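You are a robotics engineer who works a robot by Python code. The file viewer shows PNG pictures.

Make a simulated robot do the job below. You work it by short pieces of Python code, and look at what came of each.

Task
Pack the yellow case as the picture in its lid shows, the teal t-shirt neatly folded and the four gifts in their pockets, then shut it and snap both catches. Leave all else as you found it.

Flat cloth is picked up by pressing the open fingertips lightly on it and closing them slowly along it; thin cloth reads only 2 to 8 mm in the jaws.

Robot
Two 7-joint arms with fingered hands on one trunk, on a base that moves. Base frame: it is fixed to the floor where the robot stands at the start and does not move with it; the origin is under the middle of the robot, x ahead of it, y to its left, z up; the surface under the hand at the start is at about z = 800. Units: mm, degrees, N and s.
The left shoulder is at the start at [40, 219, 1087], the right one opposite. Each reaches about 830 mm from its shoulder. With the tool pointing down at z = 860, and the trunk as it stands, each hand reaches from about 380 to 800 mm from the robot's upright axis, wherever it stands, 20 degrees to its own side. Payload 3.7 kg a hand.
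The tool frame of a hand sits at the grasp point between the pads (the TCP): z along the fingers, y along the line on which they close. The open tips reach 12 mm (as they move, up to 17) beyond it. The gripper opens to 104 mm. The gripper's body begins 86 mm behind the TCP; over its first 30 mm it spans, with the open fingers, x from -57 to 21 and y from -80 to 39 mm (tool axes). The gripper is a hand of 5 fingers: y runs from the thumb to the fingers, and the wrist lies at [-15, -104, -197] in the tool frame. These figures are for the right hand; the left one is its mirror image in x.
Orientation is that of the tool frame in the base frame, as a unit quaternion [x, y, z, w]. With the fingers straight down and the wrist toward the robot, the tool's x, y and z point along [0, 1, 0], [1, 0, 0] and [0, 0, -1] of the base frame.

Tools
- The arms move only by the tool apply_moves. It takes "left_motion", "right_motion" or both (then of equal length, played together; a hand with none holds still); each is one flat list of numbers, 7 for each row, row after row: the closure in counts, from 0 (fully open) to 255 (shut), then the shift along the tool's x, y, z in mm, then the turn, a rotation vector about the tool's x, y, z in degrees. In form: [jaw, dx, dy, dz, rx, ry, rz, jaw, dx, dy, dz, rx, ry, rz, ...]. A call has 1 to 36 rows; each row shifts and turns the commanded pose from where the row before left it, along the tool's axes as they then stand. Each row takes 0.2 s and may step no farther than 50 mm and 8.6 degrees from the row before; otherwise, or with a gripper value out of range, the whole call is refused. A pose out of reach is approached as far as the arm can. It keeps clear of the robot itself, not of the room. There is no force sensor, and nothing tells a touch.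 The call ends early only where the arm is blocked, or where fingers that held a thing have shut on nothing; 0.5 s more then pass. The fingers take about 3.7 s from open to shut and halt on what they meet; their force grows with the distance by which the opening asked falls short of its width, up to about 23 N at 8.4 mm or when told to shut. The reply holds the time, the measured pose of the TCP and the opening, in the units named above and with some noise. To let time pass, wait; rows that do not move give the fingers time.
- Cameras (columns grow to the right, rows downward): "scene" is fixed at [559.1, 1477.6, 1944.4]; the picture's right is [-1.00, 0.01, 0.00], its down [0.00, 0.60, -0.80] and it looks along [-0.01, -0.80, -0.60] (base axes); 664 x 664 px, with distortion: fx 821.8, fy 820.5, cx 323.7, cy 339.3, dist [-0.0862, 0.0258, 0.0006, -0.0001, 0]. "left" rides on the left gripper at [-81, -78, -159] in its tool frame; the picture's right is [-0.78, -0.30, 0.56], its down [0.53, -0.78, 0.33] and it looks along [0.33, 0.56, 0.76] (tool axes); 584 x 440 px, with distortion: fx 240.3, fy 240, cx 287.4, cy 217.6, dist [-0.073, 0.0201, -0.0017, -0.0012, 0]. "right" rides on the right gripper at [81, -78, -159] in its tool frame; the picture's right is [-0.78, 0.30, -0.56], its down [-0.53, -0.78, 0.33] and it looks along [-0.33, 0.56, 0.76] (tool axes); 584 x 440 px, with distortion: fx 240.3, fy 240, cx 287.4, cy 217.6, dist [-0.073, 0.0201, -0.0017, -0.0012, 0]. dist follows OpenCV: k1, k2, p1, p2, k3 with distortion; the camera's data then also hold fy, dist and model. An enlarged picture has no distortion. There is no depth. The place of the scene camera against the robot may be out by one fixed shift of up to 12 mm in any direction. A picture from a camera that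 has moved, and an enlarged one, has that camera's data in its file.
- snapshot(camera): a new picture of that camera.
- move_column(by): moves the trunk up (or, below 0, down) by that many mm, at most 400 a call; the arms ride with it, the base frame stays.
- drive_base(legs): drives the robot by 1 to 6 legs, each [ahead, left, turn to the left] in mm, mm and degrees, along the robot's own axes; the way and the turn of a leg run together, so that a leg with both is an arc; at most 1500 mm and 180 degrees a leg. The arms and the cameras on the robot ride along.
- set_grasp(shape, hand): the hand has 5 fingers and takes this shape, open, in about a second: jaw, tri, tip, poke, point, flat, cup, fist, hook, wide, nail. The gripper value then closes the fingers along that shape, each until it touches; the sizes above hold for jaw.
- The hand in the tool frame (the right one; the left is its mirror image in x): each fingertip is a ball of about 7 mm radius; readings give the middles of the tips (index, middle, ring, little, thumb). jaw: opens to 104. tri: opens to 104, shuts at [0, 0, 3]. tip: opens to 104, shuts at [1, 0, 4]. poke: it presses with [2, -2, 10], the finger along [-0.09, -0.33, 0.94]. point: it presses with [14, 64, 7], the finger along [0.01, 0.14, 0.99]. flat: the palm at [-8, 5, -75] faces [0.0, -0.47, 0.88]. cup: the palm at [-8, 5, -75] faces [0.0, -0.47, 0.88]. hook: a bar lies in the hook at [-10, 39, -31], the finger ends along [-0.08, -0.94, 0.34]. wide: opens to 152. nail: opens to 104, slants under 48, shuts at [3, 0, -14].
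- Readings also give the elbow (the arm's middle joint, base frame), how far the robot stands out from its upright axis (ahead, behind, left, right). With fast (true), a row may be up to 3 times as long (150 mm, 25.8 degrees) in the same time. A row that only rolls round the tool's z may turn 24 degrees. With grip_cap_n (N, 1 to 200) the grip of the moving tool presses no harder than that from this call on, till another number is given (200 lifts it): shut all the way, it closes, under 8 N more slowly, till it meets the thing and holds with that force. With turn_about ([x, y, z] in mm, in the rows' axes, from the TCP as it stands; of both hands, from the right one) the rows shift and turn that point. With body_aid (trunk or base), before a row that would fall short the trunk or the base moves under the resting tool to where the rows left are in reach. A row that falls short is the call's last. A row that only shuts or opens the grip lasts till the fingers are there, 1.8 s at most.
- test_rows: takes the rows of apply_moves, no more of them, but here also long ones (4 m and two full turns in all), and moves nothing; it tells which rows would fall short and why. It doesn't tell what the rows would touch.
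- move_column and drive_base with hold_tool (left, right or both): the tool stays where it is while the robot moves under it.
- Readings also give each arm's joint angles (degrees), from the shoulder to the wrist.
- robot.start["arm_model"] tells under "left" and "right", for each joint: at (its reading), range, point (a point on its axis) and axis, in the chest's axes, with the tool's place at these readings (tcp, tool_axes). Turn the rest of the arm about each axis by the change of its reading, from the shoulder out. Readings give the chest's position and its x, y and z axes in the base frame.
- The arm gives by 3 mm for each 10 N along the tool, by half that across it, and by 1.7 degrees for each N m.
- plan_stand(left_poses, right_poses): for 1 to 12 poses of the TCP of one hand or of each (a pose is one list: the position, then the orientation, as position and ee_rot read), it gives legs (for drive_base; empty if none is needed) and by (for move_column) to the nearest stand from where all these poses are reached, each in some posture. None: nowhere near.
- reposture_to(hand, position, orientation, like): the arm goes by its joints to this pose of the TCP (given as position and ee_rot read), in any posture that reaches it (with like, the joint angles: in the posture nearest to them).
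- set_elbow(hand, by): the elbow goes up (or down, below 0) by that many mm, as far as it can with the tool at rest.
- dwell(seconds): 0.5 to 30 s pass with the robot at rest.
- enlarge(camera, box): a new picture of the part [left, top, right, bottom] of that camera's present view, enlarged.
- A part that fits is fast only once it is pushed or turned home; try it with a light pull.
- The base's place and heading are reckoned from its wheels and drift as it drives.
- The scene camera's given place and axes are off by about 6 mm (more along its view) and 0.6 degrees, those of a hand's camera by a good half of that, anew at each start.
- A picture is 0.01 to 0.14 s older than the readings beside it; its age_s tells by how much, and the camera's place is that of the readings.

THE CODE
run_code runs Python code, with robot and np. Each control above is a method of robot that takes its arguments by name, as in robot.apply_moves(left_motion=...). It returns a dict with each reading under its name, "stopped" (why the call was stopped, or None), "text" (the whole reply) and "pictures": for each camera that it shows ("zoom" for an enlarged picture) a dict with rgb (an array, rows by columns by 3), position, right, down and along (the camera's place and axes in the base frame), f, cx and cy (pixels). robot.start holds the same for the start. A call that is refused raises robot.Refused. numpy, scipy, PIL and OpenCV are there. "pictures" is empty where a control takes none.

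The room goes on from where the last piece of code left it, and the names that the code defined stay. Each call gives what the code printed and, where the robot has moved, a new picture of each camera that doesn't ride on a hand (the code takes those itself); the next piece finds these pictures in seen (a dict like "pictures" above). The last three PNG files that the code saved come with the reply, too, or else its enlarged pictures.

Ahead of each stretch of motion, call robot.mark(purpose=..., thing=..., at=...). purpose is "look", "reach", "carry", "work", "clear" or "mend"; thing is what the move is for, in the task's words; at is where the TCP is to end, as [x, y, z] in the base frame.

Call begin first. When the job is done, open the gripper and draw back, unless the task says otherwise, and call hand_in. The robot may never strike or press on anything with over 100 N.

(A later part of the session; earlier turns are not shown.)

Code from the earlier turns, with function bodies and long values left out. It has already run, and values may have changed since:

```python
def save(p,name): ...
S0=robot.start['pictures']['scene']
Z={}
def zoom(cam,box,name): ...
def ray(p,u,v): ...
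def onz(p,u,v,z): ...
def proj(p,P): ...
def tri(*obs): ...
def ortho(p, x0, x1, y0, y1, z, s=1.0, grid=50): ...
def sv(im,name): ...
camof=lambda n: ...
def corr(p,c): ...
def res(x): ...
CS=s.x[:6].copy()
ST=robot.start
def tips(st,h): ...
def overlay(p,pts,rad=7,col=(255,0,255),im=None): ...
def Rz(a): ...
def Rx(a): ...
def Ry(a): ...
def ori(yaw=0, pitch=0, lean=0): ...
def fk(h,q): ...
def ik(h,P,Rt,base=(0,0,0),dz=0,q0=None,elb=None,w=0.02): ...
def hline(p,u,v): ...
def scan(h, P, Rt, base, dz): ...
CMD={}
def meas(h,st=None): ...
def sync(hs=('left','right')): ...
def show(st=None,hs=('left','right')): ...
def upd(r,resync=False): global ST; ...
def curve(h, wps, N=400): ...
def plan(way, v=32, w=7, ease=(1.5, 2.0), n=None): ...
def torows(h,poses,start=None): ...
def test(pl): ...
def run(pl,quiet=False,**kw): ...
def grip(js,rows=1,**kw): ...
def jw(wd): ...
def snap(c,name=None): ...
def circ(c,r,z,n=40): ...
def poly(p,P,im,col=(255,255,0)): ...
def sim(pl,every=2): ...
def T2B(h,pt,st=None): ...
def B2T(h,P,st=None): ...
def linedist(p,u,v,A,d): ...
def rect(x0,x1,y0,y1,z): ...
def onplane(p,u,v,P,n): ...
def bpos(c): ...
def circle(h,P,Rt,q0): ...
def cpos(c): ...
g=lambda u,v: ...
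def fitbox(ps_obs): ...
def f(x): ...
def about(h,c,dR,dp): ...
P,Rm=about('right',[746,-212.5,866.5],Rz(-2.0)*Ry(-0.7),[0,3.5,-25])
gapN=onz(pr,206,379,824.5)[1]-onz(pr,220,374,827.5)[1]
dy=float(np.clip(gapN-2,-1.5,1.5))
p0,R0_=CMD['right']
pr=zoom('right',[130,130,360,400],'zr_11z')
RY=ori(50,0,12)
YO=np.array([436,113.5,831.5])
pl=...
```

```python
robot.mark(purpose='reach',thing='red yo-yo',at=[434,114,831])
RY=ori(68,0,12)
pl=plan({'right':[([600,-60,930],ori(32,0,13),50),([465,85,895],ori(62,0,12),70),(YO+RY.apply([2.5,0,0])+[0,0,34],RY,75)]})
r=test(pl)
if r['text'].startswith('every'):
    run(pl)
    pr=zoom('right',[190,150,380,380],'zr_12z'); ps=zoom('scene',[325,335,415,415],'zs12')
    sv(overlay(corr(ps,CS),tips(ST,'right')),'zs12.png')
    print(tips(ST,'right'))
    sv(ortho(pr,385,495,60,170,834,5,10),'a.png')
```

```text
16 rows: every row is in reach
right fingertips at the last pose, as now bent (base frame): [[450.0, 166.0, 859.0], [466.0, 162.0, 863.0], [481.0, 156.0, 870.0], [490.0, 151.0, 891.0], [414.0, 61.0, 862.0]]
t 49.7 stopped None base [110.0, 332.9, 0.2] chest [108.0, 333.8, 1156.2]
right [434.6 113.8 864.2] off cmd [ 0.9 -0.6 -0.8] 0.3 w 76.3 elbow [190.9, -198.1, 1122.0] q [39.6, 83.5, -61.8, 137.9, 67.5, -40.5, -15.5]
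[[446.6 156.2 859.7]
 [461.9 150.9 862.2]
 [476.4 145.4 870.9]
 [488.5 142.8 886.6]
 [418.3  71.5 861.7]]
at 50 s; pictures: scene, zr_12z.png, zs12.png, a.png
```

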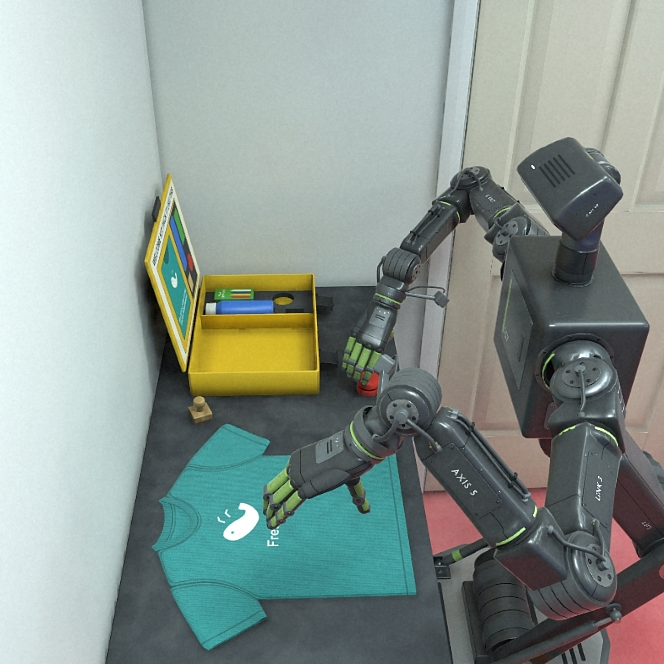

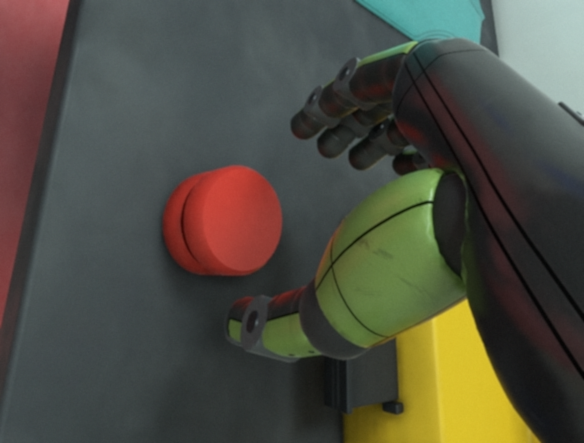

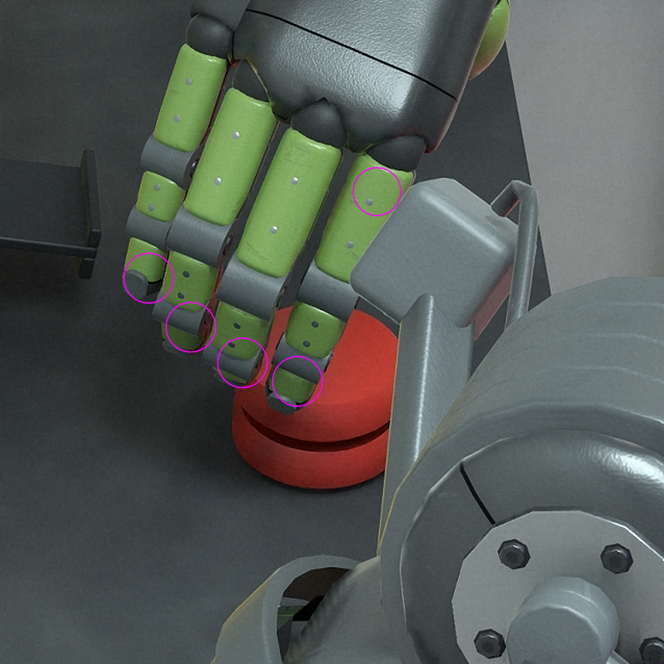

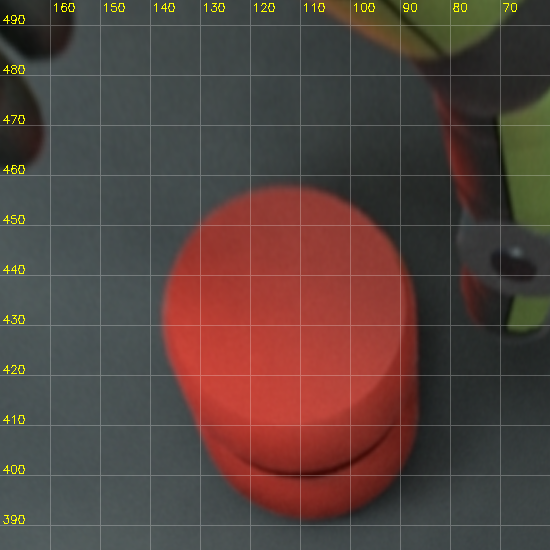

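```python
P=np.array([432.3,112.8,832.2])+RY.apply([2.5,0,0])-np.array([0.9,-0.6,-0.8])
run(plan({'right':[(P,RY,92)]},v=12))
grip({'right':255},grip_cap_n=8)
print(ST['right_fingertips']); print(tips(ST,'right'))
pr=zoom('right',[190,150,380,380],'zr_13z')
sv(ortho(pr,385,495,60,170,837,5,10),'a.png')
```

```text
t 51.1 stopped None base [110.0, 332.9, 0.2] chest [108.0, 333.8, 1156.2]
right [429.8 114.3 831. ] off cmd [ 0.7 -0.  -1.5] 0.3 w 68.4 elbow [192.8, -197.1, 1110.0] q [35.2, 81.8, -64.6, 135.8, 60.1, -36.6, -13.8]
t 53.0 stopped None base [110.0, 332.9, 0.2] chest [108.0, 333.8, 1156.2]
right [430.2 113.7 831.7] off cmd [ 1.1 -0.6 -0.8] 0.3 w 39.4 elbow [193.0, -196.8, 1111.1] q [35.3, 81.9, -64.5, 135.7, 60.4, -36.5, -14.1]
[[5.7, 25.5, 4.3], [-10.1, 26.2, 3.7], [-28.1, 20.5, 0.3], [-43.3, 21.6, -12.1], [-0.5, -31.4, 2.7]]
[[435.4 139.1 826.4]
 [449.9 134.  830.3]
 [463.4 122.4 837.4]
 [475.2 118.7 852.7]
 [419.4  84.2 829. ]]
at 53 s; pictures: scene, zr_13z.png, a.png
```

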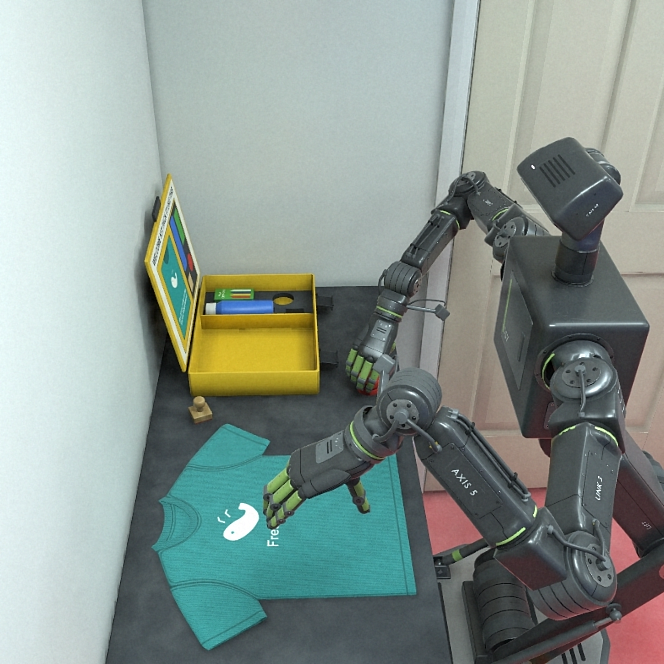

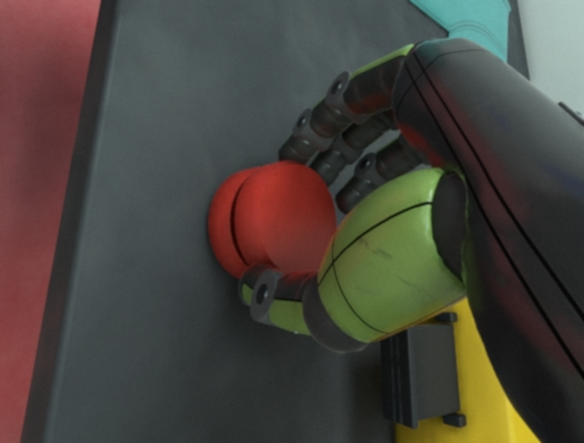

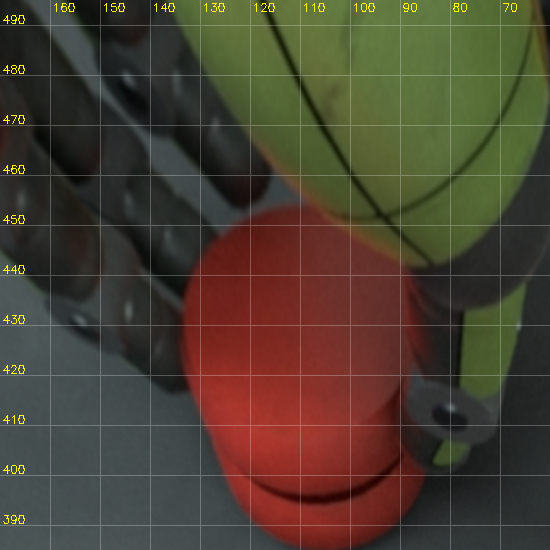

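```python
robot.mark(purpose='carry',thing='red yo-yo',at=[626,-206,836])
yoc=B2T('right',[430.6,110.3,837]); print(yoc)
RYP=ori(24,0,12)
def ypos(c): return np.array(c,float)-RYP.apply(yoc)
p0=CMD['right'][0]
pl=plan({'right':[(p0+[2,-3,40],RY,255),([490,10,915],ori(50,0,12),255),([608,-175,915],ori(27,0,12),255),(ypos([626.3,-208.5,865]),RYP,255)]},v=[25,35,35,20])
r=test(pl)
if r['text'].startswith('every'):
    run(pl)
    pr=zoom('right',[210,180,350,340],'zr_14z'); ps=zoom('scene',[250,260,320,330],'zs14')
    print(tips(ST,'right'))
    sv(ortho(pr,570,680,-265,-155,824.5,5,10),'a.png')
```

```text
[-2.7 -3.  -4.8]
17 rows: every row is in reach
right fingertips at the last pose, as now bent (base frame): [[650.0, -191.0, 854.0], [657.0, -206.0, 857.0], [658.0, -223.0, 865.0], [665.0, -233.0, 880.0], [601.0, -219.0, 856.0]]
t 57.5 stopped None base [110.0, 332.9, 0.2] chest [108.8, 333.0, 1157.0]
right [ 629.  -206.   858.9] off cmd [ 0.7 -0.2 -0.8] 0.2 w 38.6 elbow [233.0, -186.2, 1099.1] q [48.8, 74.3, -55.1, 73.0, 92.8, -44.5, -37.2]
[[ 650.4 -191.3  853.6]
 [ 657.3 -205.   857.4]
 [ 657.6 -221.5  864.7]
 [ 665.  -233.6  879.8]
 [ 600.3 -218.4  856.1]]
at 57 s; pictures: scene, zr_14z.png, zs14.png, a.png
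```

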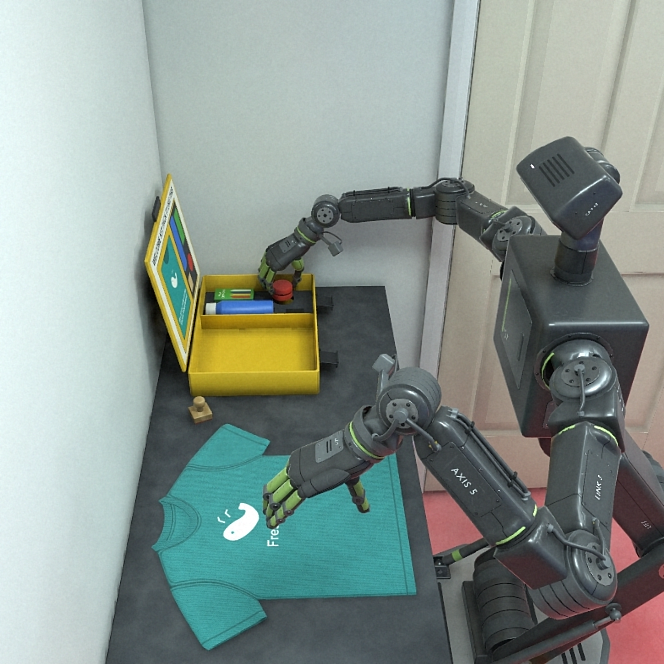

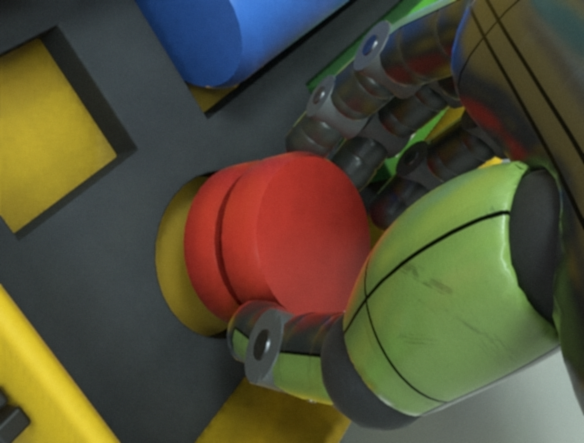

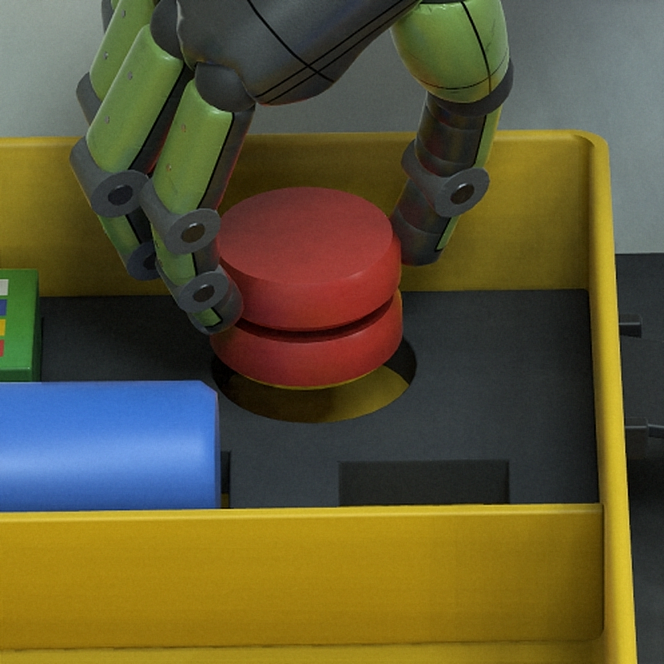

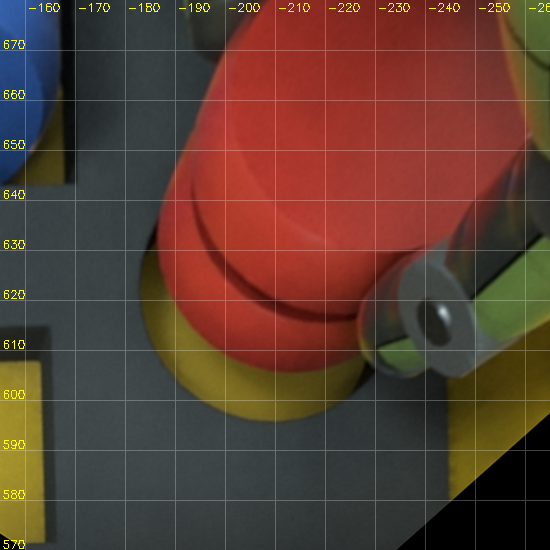

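```python
p0=CMD['right'][0]+[-2.2,-0.6,0]
run(plan({'right':[(p0+[0,0,-4],RYP,255),(p0+[0,0,-20],RYP,255)]},v=6,ease=(1,1.5)))
print(tips(ST,'right'))
pr=zoom('right',[210,180,350,340],'zr_14z'); ps=zoom('scene',[250,260,320,330],'zs14')
```

```text
t 58.7 stopped None base [110.0, 332.9, 0.2] chest [108.8, 333.0, 1157.0]
right [ 625.7 -206.4  839. ] off cmd [-0.4 -0.  -0.7] 0.2 w 38.6 elbow [233.2, -184.9, 1094.0] q [46.4, 73.7, -55.4, 72.1, 93.7, -41.9, -38.5]
[[ 647.1 -191.7  833.7]
 [ 654.  -205.4  837.5]
 [ 654.3 -221.9  844.8]
 [ 661.7 -234.   859.9]
 [ 597.  -218.8  836.2]]
at 59 s; pictures: scene, zr_14z.png, zs14.png
```

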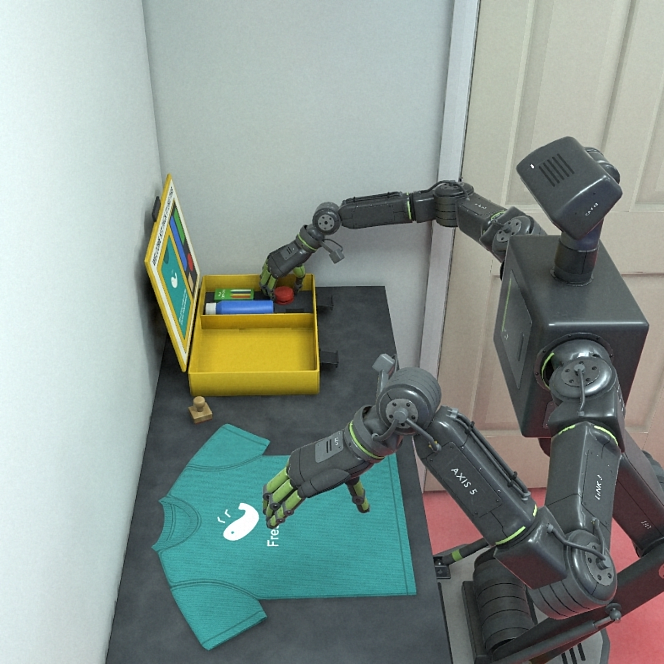

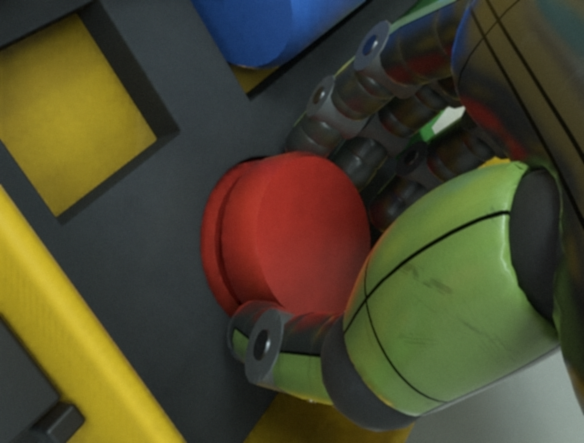

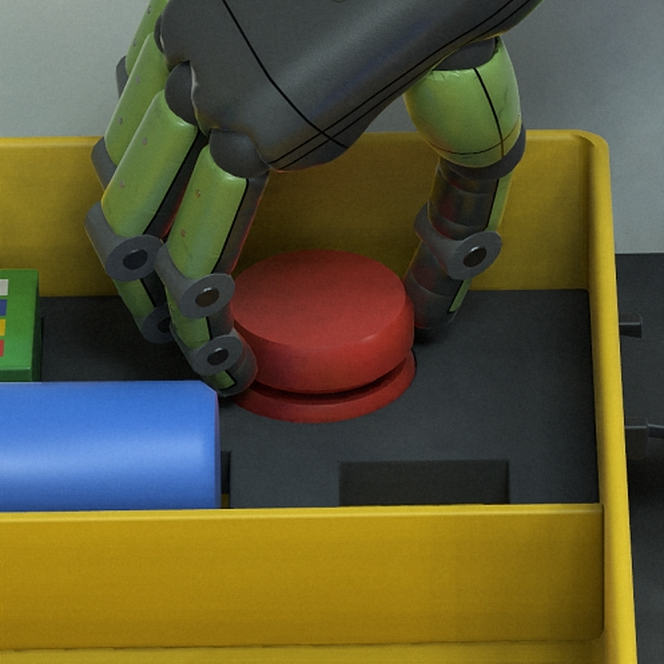

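```python
ps=zoom('scene',[175,385,225,435],'zs15'); ps=corr(ps,CS)
sv(ortho(ps,740,840,150,250,822,6,10),'a.png')
```

```text
at 59 s; pictures: zs15.png, a.png
```

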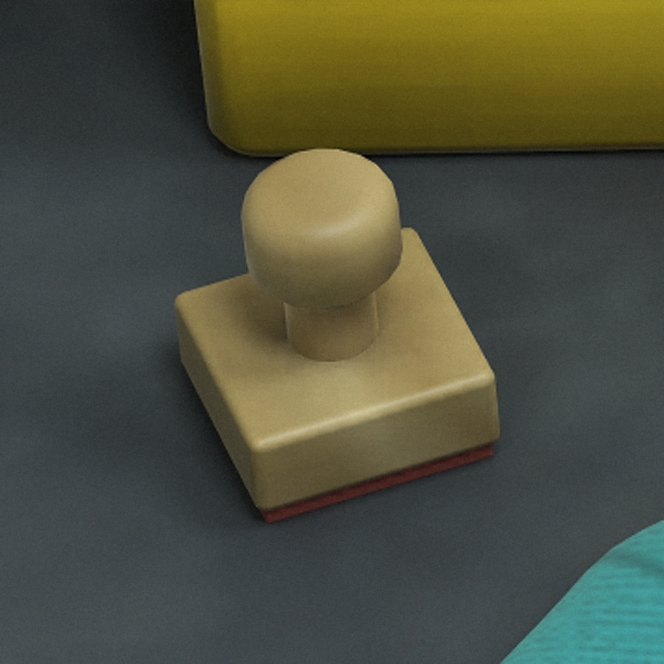

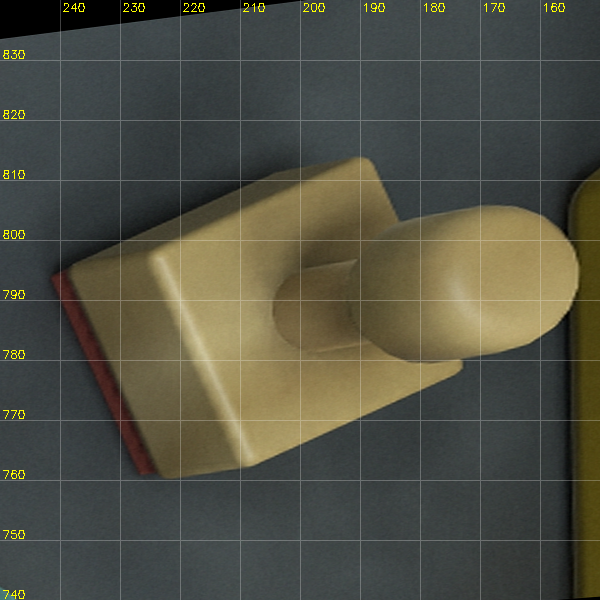

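```python
robot.mark(purpose='clear',thing='red yo-yo',at=[625,-200,905])
p0=CMD['right'][0]
run({'right':[(p0,RYP,135),(p0+[0,0,0.5],RYP,122)]},quiet=True)
print(ST['right_width'])
robot.mark(purpose='reach',thing='wooden stamp',at=[787,201,845])
RS=ori(25,0,0); SP=np.array([788.3,199.5,845.5])
pl=plan({'right':[(p0+[0,1,28],RYP,122),([635,-170,915],ori(24,0,9),122),([735,150,925],RS,125),(SP+RS.apply([2.5,0,0])+[0,0,32],RS,128)]},v=[14,28,42,28])
r=test(pl)
if r['text'].startswith('every'):
    run(pl)
    pr=zoom('right',[220,170,340,340],'zr_16z'); ps=zoom('scene',[165,345,245,425],'zs16')
    sv(overlay(corr(ps,CS),tips(ST,'right')),'zs16.png')
    print(tips(ST,'right'))
    sv(ortho(pr,740,840,150,250,822,6,10),'a.png')
```

```text
53.4
18 rows: every row is in reach
right fingertips at the last pose, as now bent (base frame): [[816.0, 221.0, 874.0], [824.0, 206.0, 874.0], [830.0, 191.0, 878.0], [839.0, 178.0, 890.0], [756.0, 187.0, 875.0]]
t 64.7 stopped None base [110.0, 332.9, 0.2] chest [109.8, 335.2, 1155.6]
right [788.2 201.5 877.6] off cmd [ 1.  -0.3  0.1] 0.3 w 51.6 elbow [434.2, 12.9, 1062.1] q [70.1, 22.1, -63.8, 56.9, 61.0, -57.6, 5.8]
[[816.1 221.  874.3]
 [823.3 206.  874.2]
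 [830.  191.4 878. ]
 [839.  177.1 889.4]
 [756.6 187.8 874.7]]
at 65 s; pictures: scene, zr_16z.png, zs16.png, a.png
```

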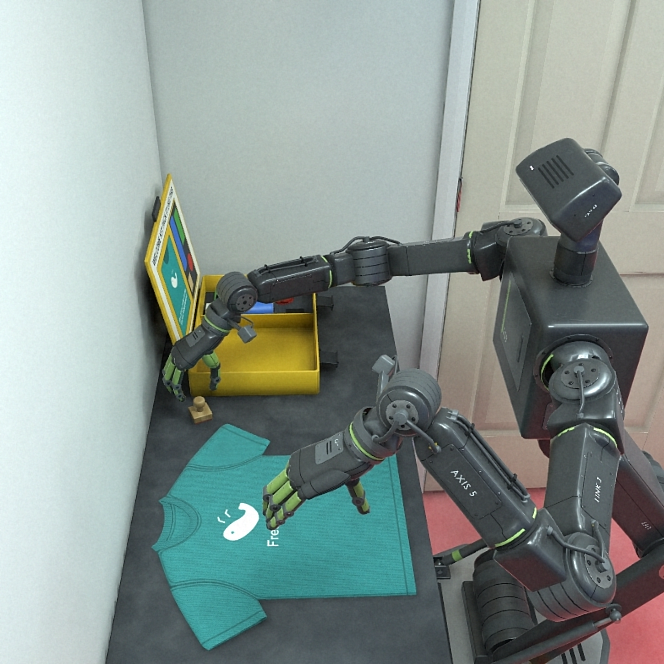

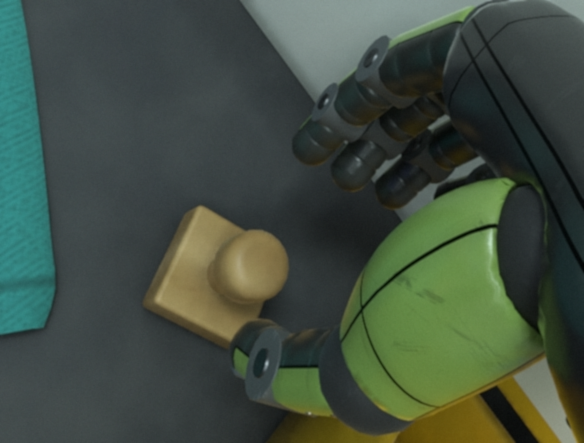

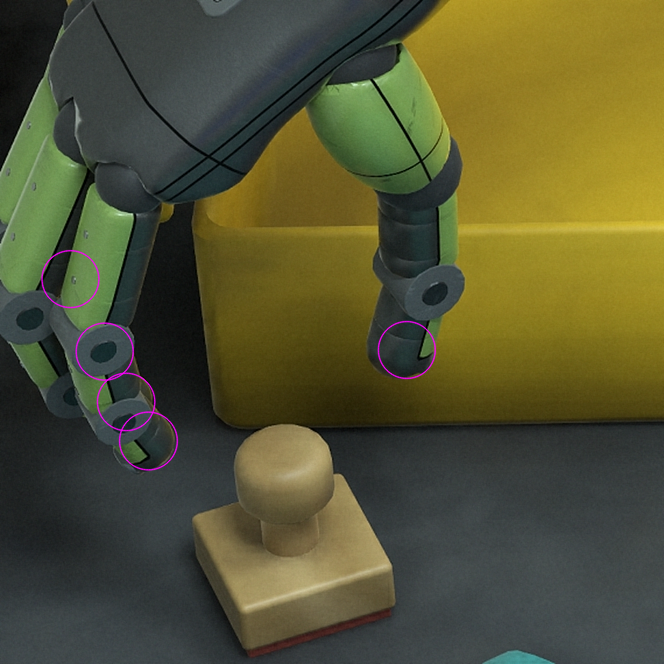

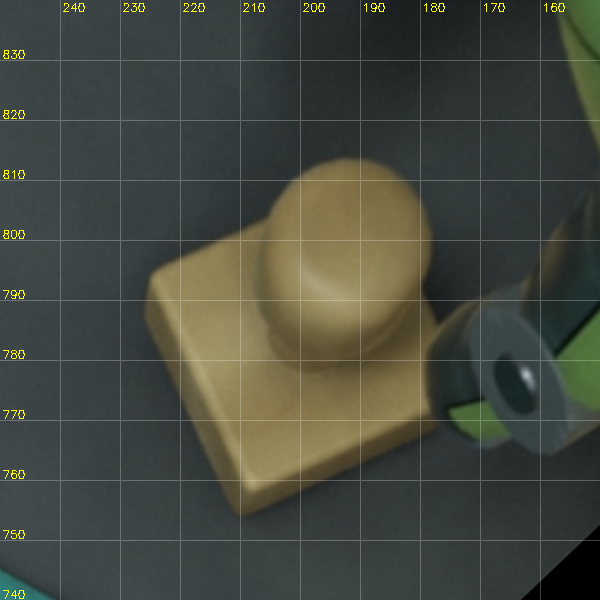

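```python
P=np.array([786.3,199.8,845.2])+RS.apply([2.3,0,0])-np.array([1,-0.3,0])
run(plan({'right':[(P,RS,150)]},v=12))
grip({'right':255},grip_cap_n=10)
print(ST['right_fingertips']); print(tips(ST,'right'))
pr=zoom('right',[220,170,340,340],'zr_17z'); ps=zoom('scene',[165,365,235,435],'zs17')
sv(ortho(pr,740,840,150,250,822,6,10),'a.png')
```

```text
t 66.2 stopped None base [110.0, 332.9, 0.2] chest [109.8, 335.2, 1155.6]
right [785.  202.2 845.6] off cmd [0.7 0.  0.4] 0.3 w 43.5 elbow [430.0, 16.0, 1046.8] q [67.1, 21.6, -64.0, 55.7, 59.7, -54.4, 5.4]
t 68.1 stopped None base [110.0, 332.9, 0.2] chest [109.6, 335.3, 1155.6]
right [784.8 201.9 845.9] off cmd [ 0.5 -0.3  0.7] 0.3 w 15.1 elbow [430.0, 16.0, 1046.8] q [67.1, 21.6, -64.0, 55.7, 59.8, -54.4, 5.4]
[[7.4, 11.1, 3.6], [-11.1, 13.2, 4.0], [-26.1, 6.6, -0.1], [-42.1, 9.3, -11.8], [1.8, -17.7, 3.3]]
[[791.8 213.3 842.3]
 [801.4 197.3 841.9]
 [801.7 181.  846. ]
 [810.9 167.6 857.7]
 [768.  196.1 842.6]]
at 68 s; pictures: scene, zr_17z.png, zs17.png, a.png
```

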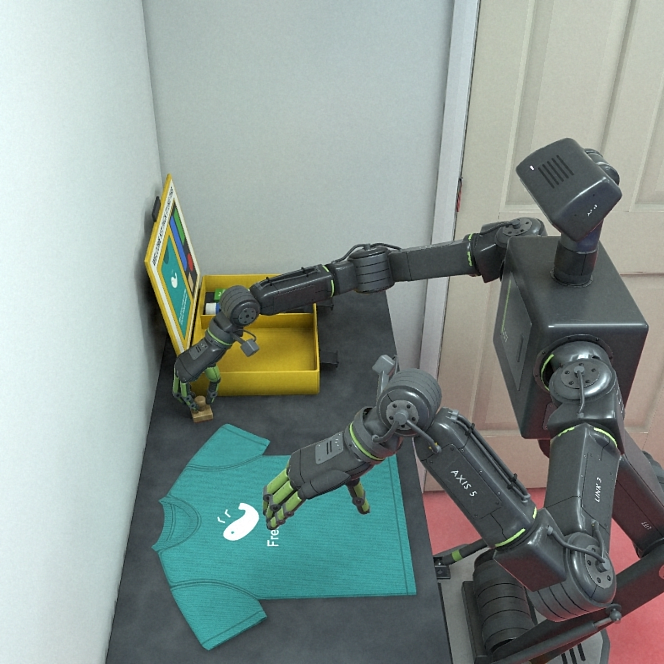

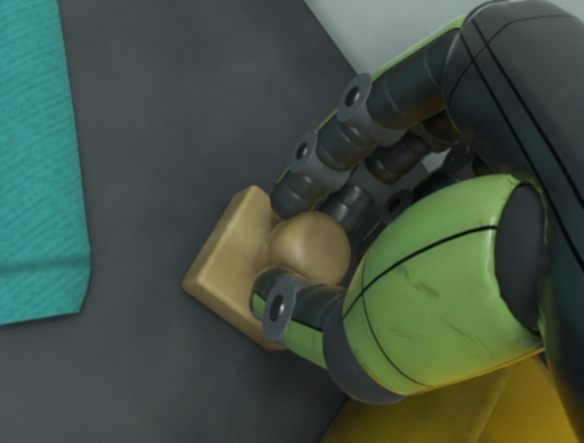

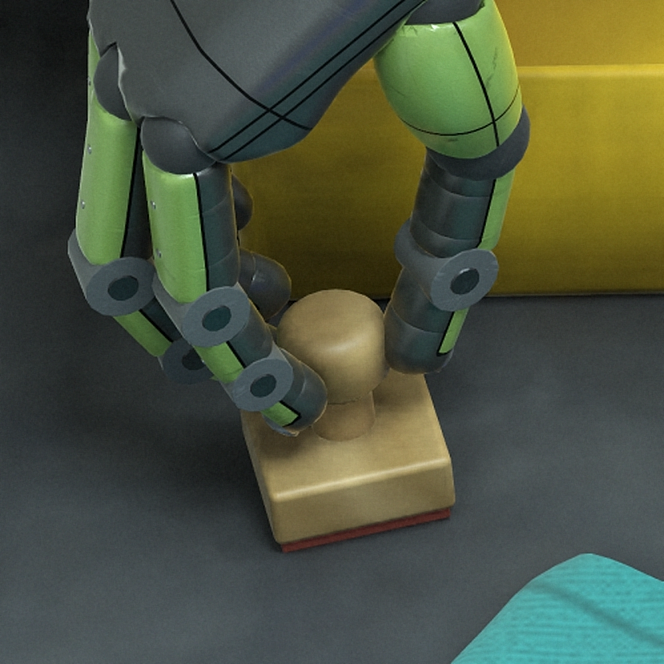

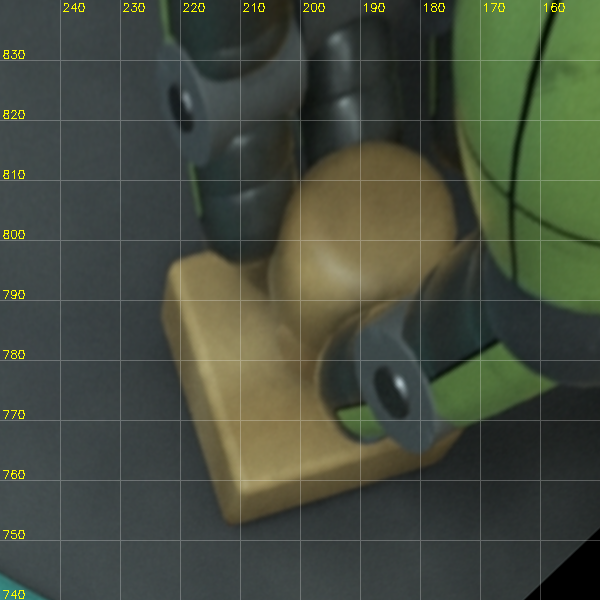

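```python
robot.mark(purpose='carry',thing='wooden stamp',at=[595,-141,853])
stc=B2T('right',[782.5,197.5,805]); print(stc)
RSP=ori(9.8,0,0)
def spos(c): return np.array(c,float)-RSP.apply(stc)
p0=CMD['right'][0]
pl=plan({'right':[(p0+[-5,2,50],RS,255),([745,165,938],ori(22,0,0),255),([612,-105,935],ori(11,0,0),255),(spos([594,-144.3,832]),RSP,255)]},v=[22,30,40,20])
r=test(pl)
if r['text'].startswith('every'):
    run(pl)
    pr=zoom('right',[220,190,340,350],'zr_18z'); ps=zoom('scene',[260,270,330,340],'zs18')
    print(tips(ST,'right'))
    sv(ortho(pr,550,650,-195,-95,824.5,6,10),'a.png')
```

```text
[-3.  -3.9 40.9]
18 rows: every row is in reach
right fingertips at the last pose, as now bent (base frame): [[607.0, -133.0, 868.0], [613.0, -149.0, 868.0], [609.0, -166.0, 872.0], [614.0, -181.0, 884.0], [580.0, -143.0, 869.0]]
t 72.8 stopped None base [110.0, 332.9, 0.2] chest [108.6, 333.2, 1155.3]
right [ 597.9 -140.9  872.4] off cmd [ 0.6 -0.2 -0.5] 0.3 w 12.2 elbow [207.9, -195.0, 1117.0] q [47.2, 80.5, -56.2, 90.1, 84.4, -44.5, -1.9]
[[ 607.1 -133.7  868. ]
 [ 612.5 -149.5  867.8]
 [ 609.1 -167.2  872.2]
 [ 613.2 -181.1  884.3]
 [ 580.1 -142.1  869.1]]
at 73 s; pictures: scene, zr_18z.png, zs18.png, a.png
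```

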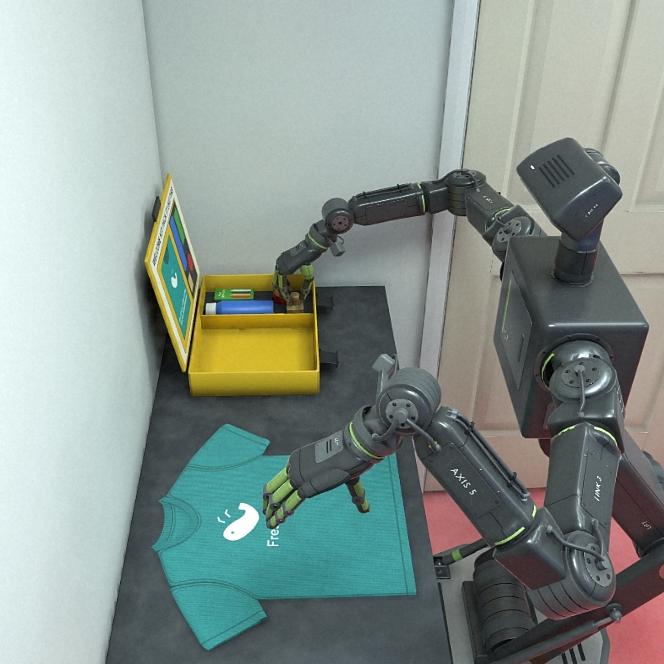

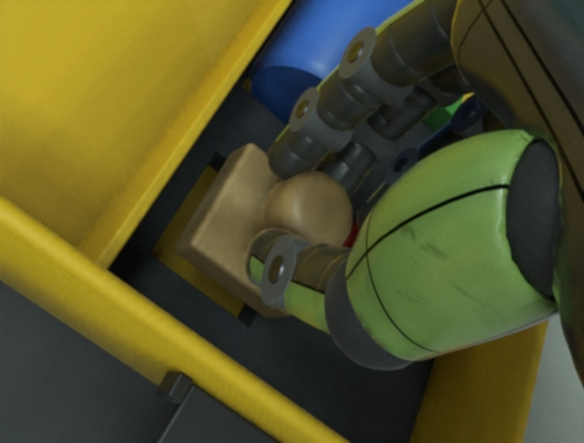

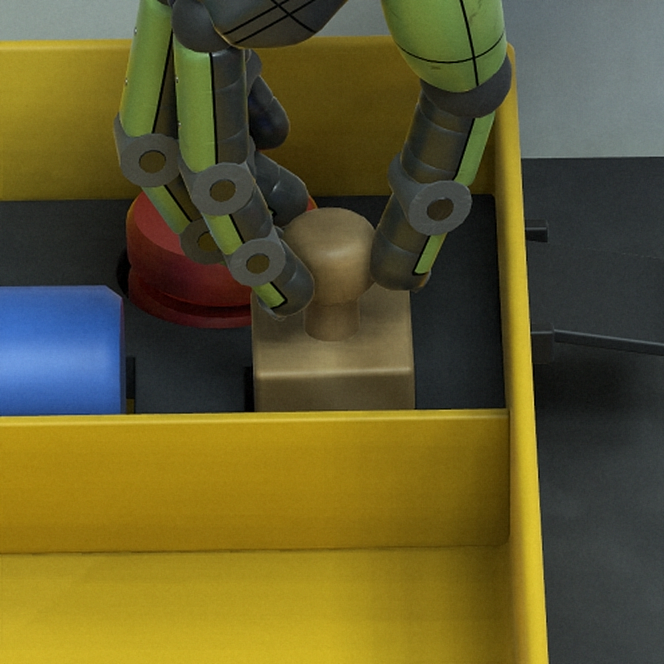

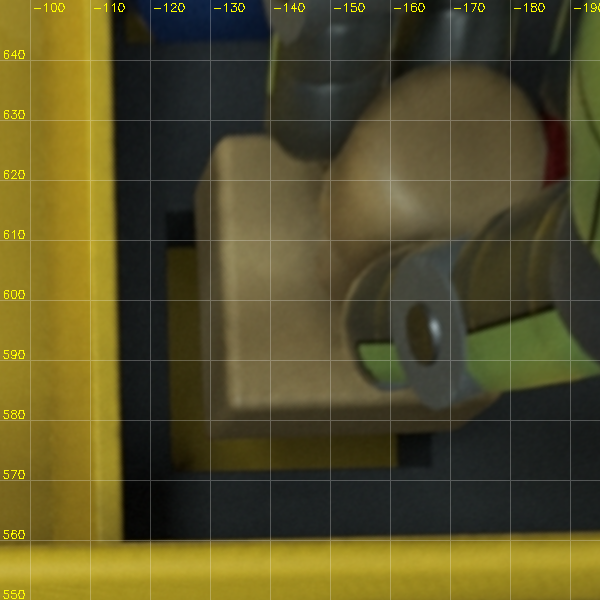

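```python
P,Rm=about('right',[594.3,-145,832],Rz(-1.2),[-0.4,0.2,0])
run(plan({'right':[(P+[0,0,-4],Rm,255),(P+[0,0,-19],Rm,255)]},v=6,ease=(1,1.5)))
pr=zoom('right',[220,190,340,350],'zr_18z'); ps=zoom('scene',[260,270,330,340],'zs18')
```

```text
t 74.3 stopped None base [110.0, 332.9, 0.2] chest [108.6, 333.6, 1155.3]
right [ 598.7 -139.8  855.7] off cmd [1.7 0.8 1.8] 0.5 w 13.3 elbow [209.1, -194.0, 1113.0] q [45.3, 79.8, -57.1, 89.6, 83.1, -41.3, 0.0]
at 74 s; pictures: scene, zr_18z.png, zs18.png
```

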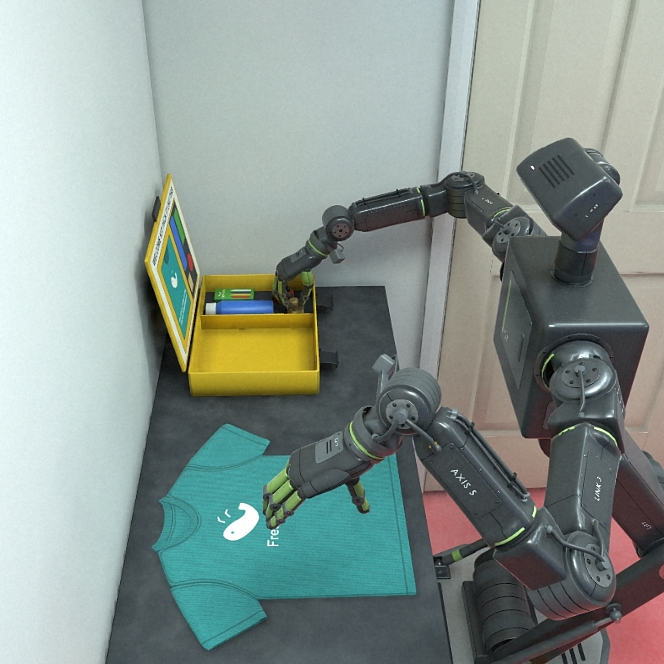

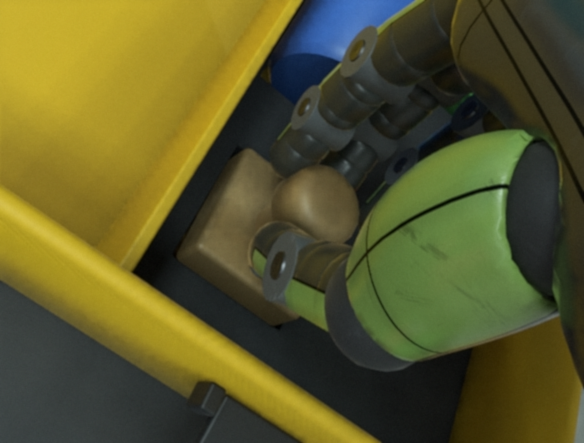

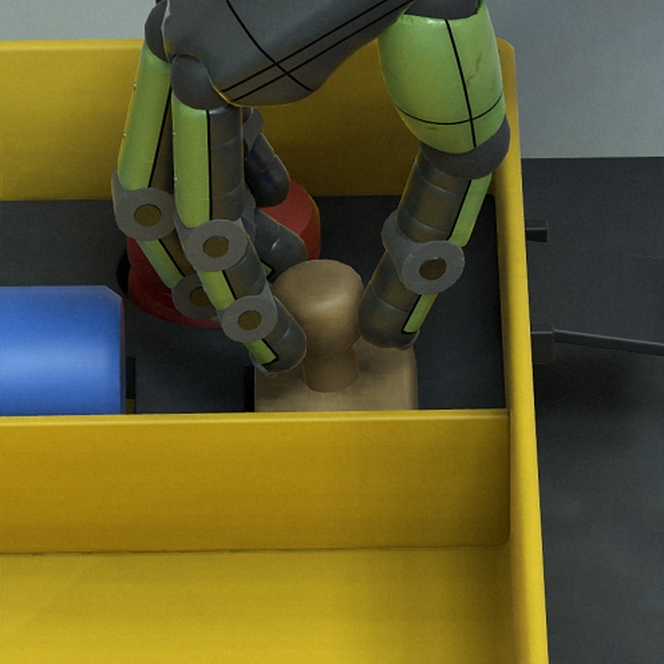

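```python
robot.mark(purpose='mend',thing='wooden stamp',at=[599,-142,854])
p0,Rm=CMD['right']
run({'right':[(p0+[1,-0.5,2],Rm,255),(p0+[2.8,-1.3,2],Rm,255),(p0+[2.8,-1.3,0.5],Rm,255)]})
pr=zoom('right',[220,190,340,350],'zr_18z'); ps=zoom('scene',[260,270,330,340],'zs18')
sv(ortho(pr,550,650,-195,-95,824.5,6,10),'a.png')
```

```text
t 75.4 stopped None base [110.0, 332.9, 0.1] chest [108.5, 333.2, 1156.2]
right [ 600.1 -141.7  853. ] off cmd [ 0.3  0.2 -1.4] 0.3 w 13.6 elbow [212.0, -194.1, 1114.1] q [48.4, 79.5, -60.8, 88.6, 83.8, -40.8, -0.5]
at 75 s; pictures: scene, zr_18z.png, zs18.png, a.png
```

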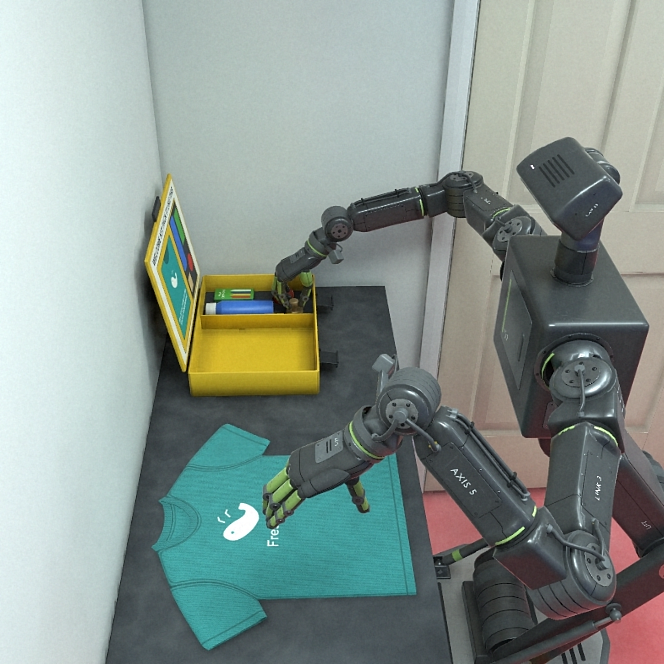

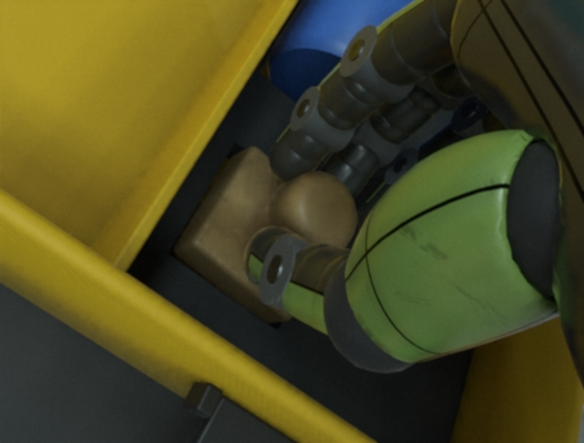

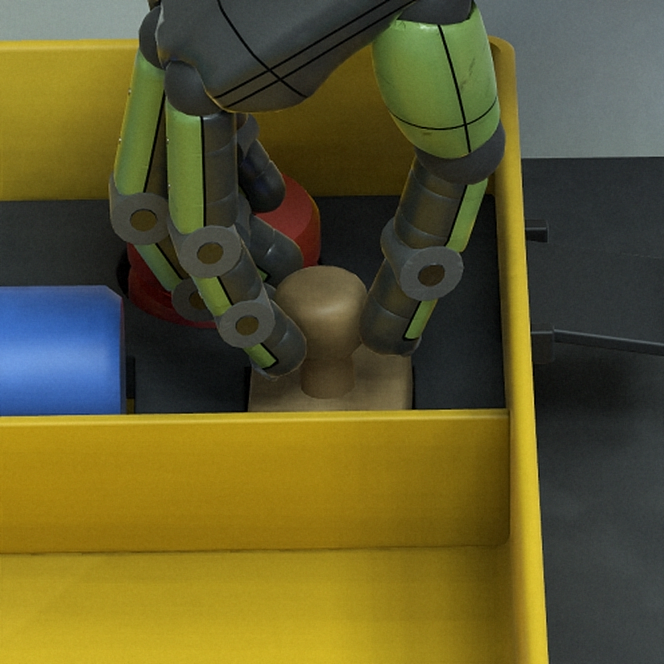

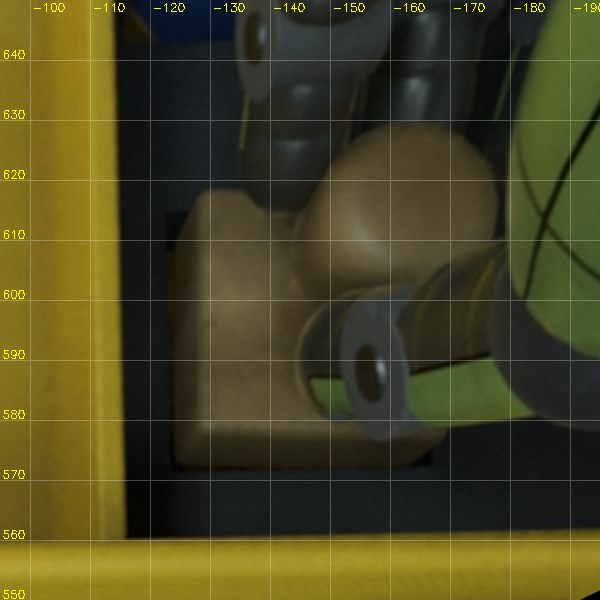

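```python
robot.mark(purpose='clear',thing='wooden stamp',at=[600,-100,930])
p0,Rm=CMD['right']
run({'right':[(p0+[0,0,-0.5],Rm,185),(p0,Rm,170)]},quiet=True)
run(plan({'right':[(p0+[0,0,35],Rm,165),([605,-95,935],ori(6,0,0),160)]},v=[16,30]))
ps=zoom('scene',[195,255,325,345],'zs19')
a=zoom('scene',[140,480,220,570],'zs20'); b=zoom('scene',[190,580,280,660],'zs21')
```

```text
t 78.7 stopped None base [110.0, 332.9, 0.2] chest [108.5, 333.3, 1156.2]
right [605.1 -95.2 934.1] off cmd [ 0.1 -0.2 -0.9] 0.2 w 38.9 elbow [217.1, -194.0, 1125.0] q [55.9, 79.6, -55.5, 99.4, 75.7, -55.5, 14.6]
at 79 s; pictures: scene, zs19.png, zs20.png, zs21.png
```

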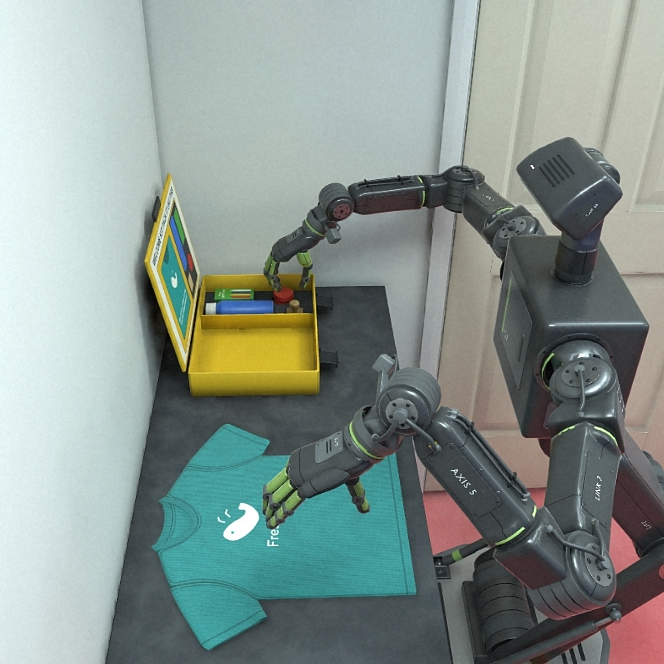

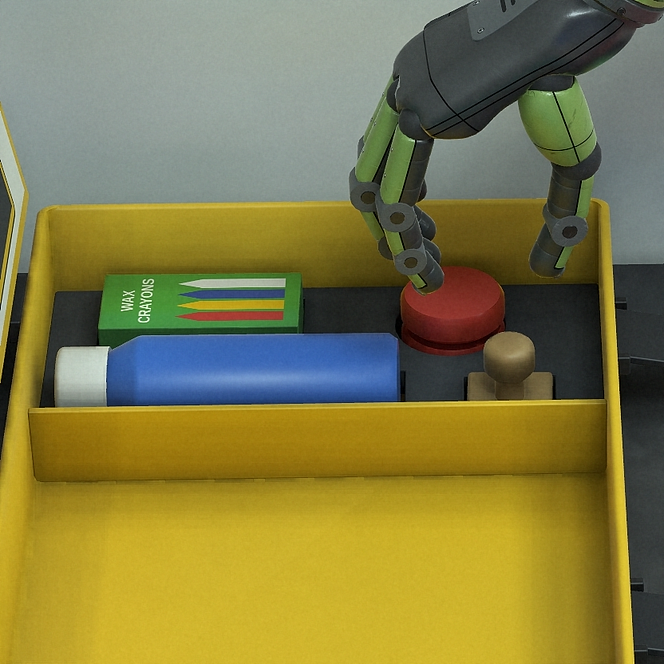

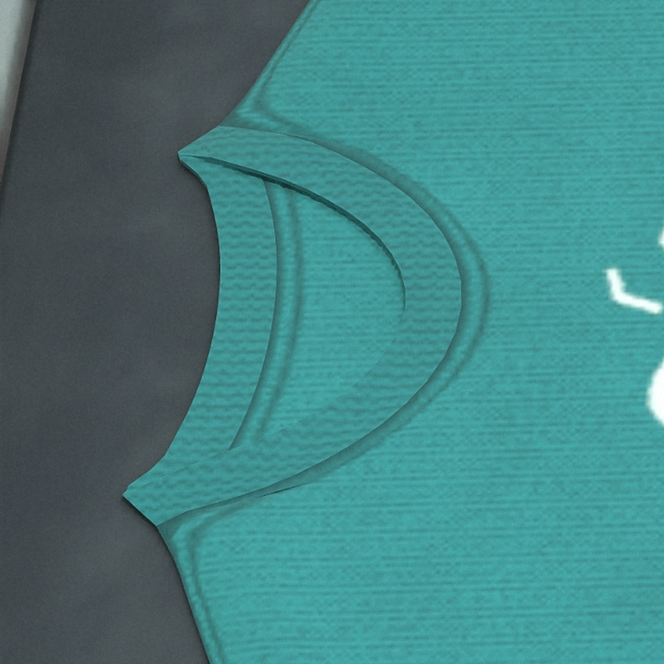

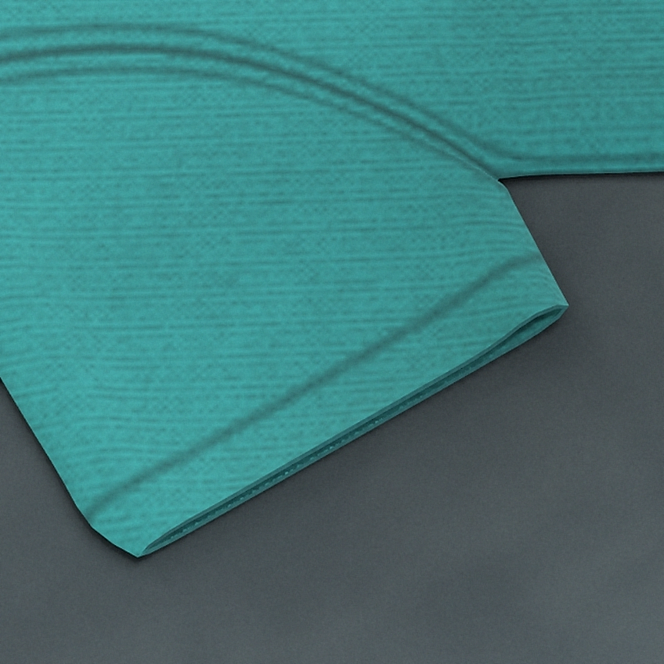

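```python
robot.mark(purpose='reach',thing='teal t-shirt',at=[792,365,812])
upd(robot.drive_base(legs=[[0,148,0]]),True)
upd(robot.move_column(by=60),True); show()
Sx=corr(S0,CS)
sv(ortho(corr(Z['z4'],CS),340,900,190,790,807,1.5,50),'a.png')
L2=snap('left','zl_20'); R2=snap('right','zr_20')
```

```text
t 81.9 stopped None base [106.3, 483.5, 0.1] chest [109.0, 482.7, 1215.7]
left [ 549.8  882.6 1185.7] off cmd [0. 0. 0.] 0.0 w 103.8 elbow [245.1, 1003.1, 1194.0] q [67.6, 73.0, -28.6, 107.7, 77.0, -97.0, 25.1]
right [605.2  53.9 993.7] off cmd [0. 0. 0.] 0.0 w 38.9 elbow [216.9, -44.9, 1185.1] q [55.6, 79.7, -55.2, 99.5, 75.9, -55.5, 14.5]
at 82 s; pictures: scene, a.png, zl_20.png, zr_20.png
```

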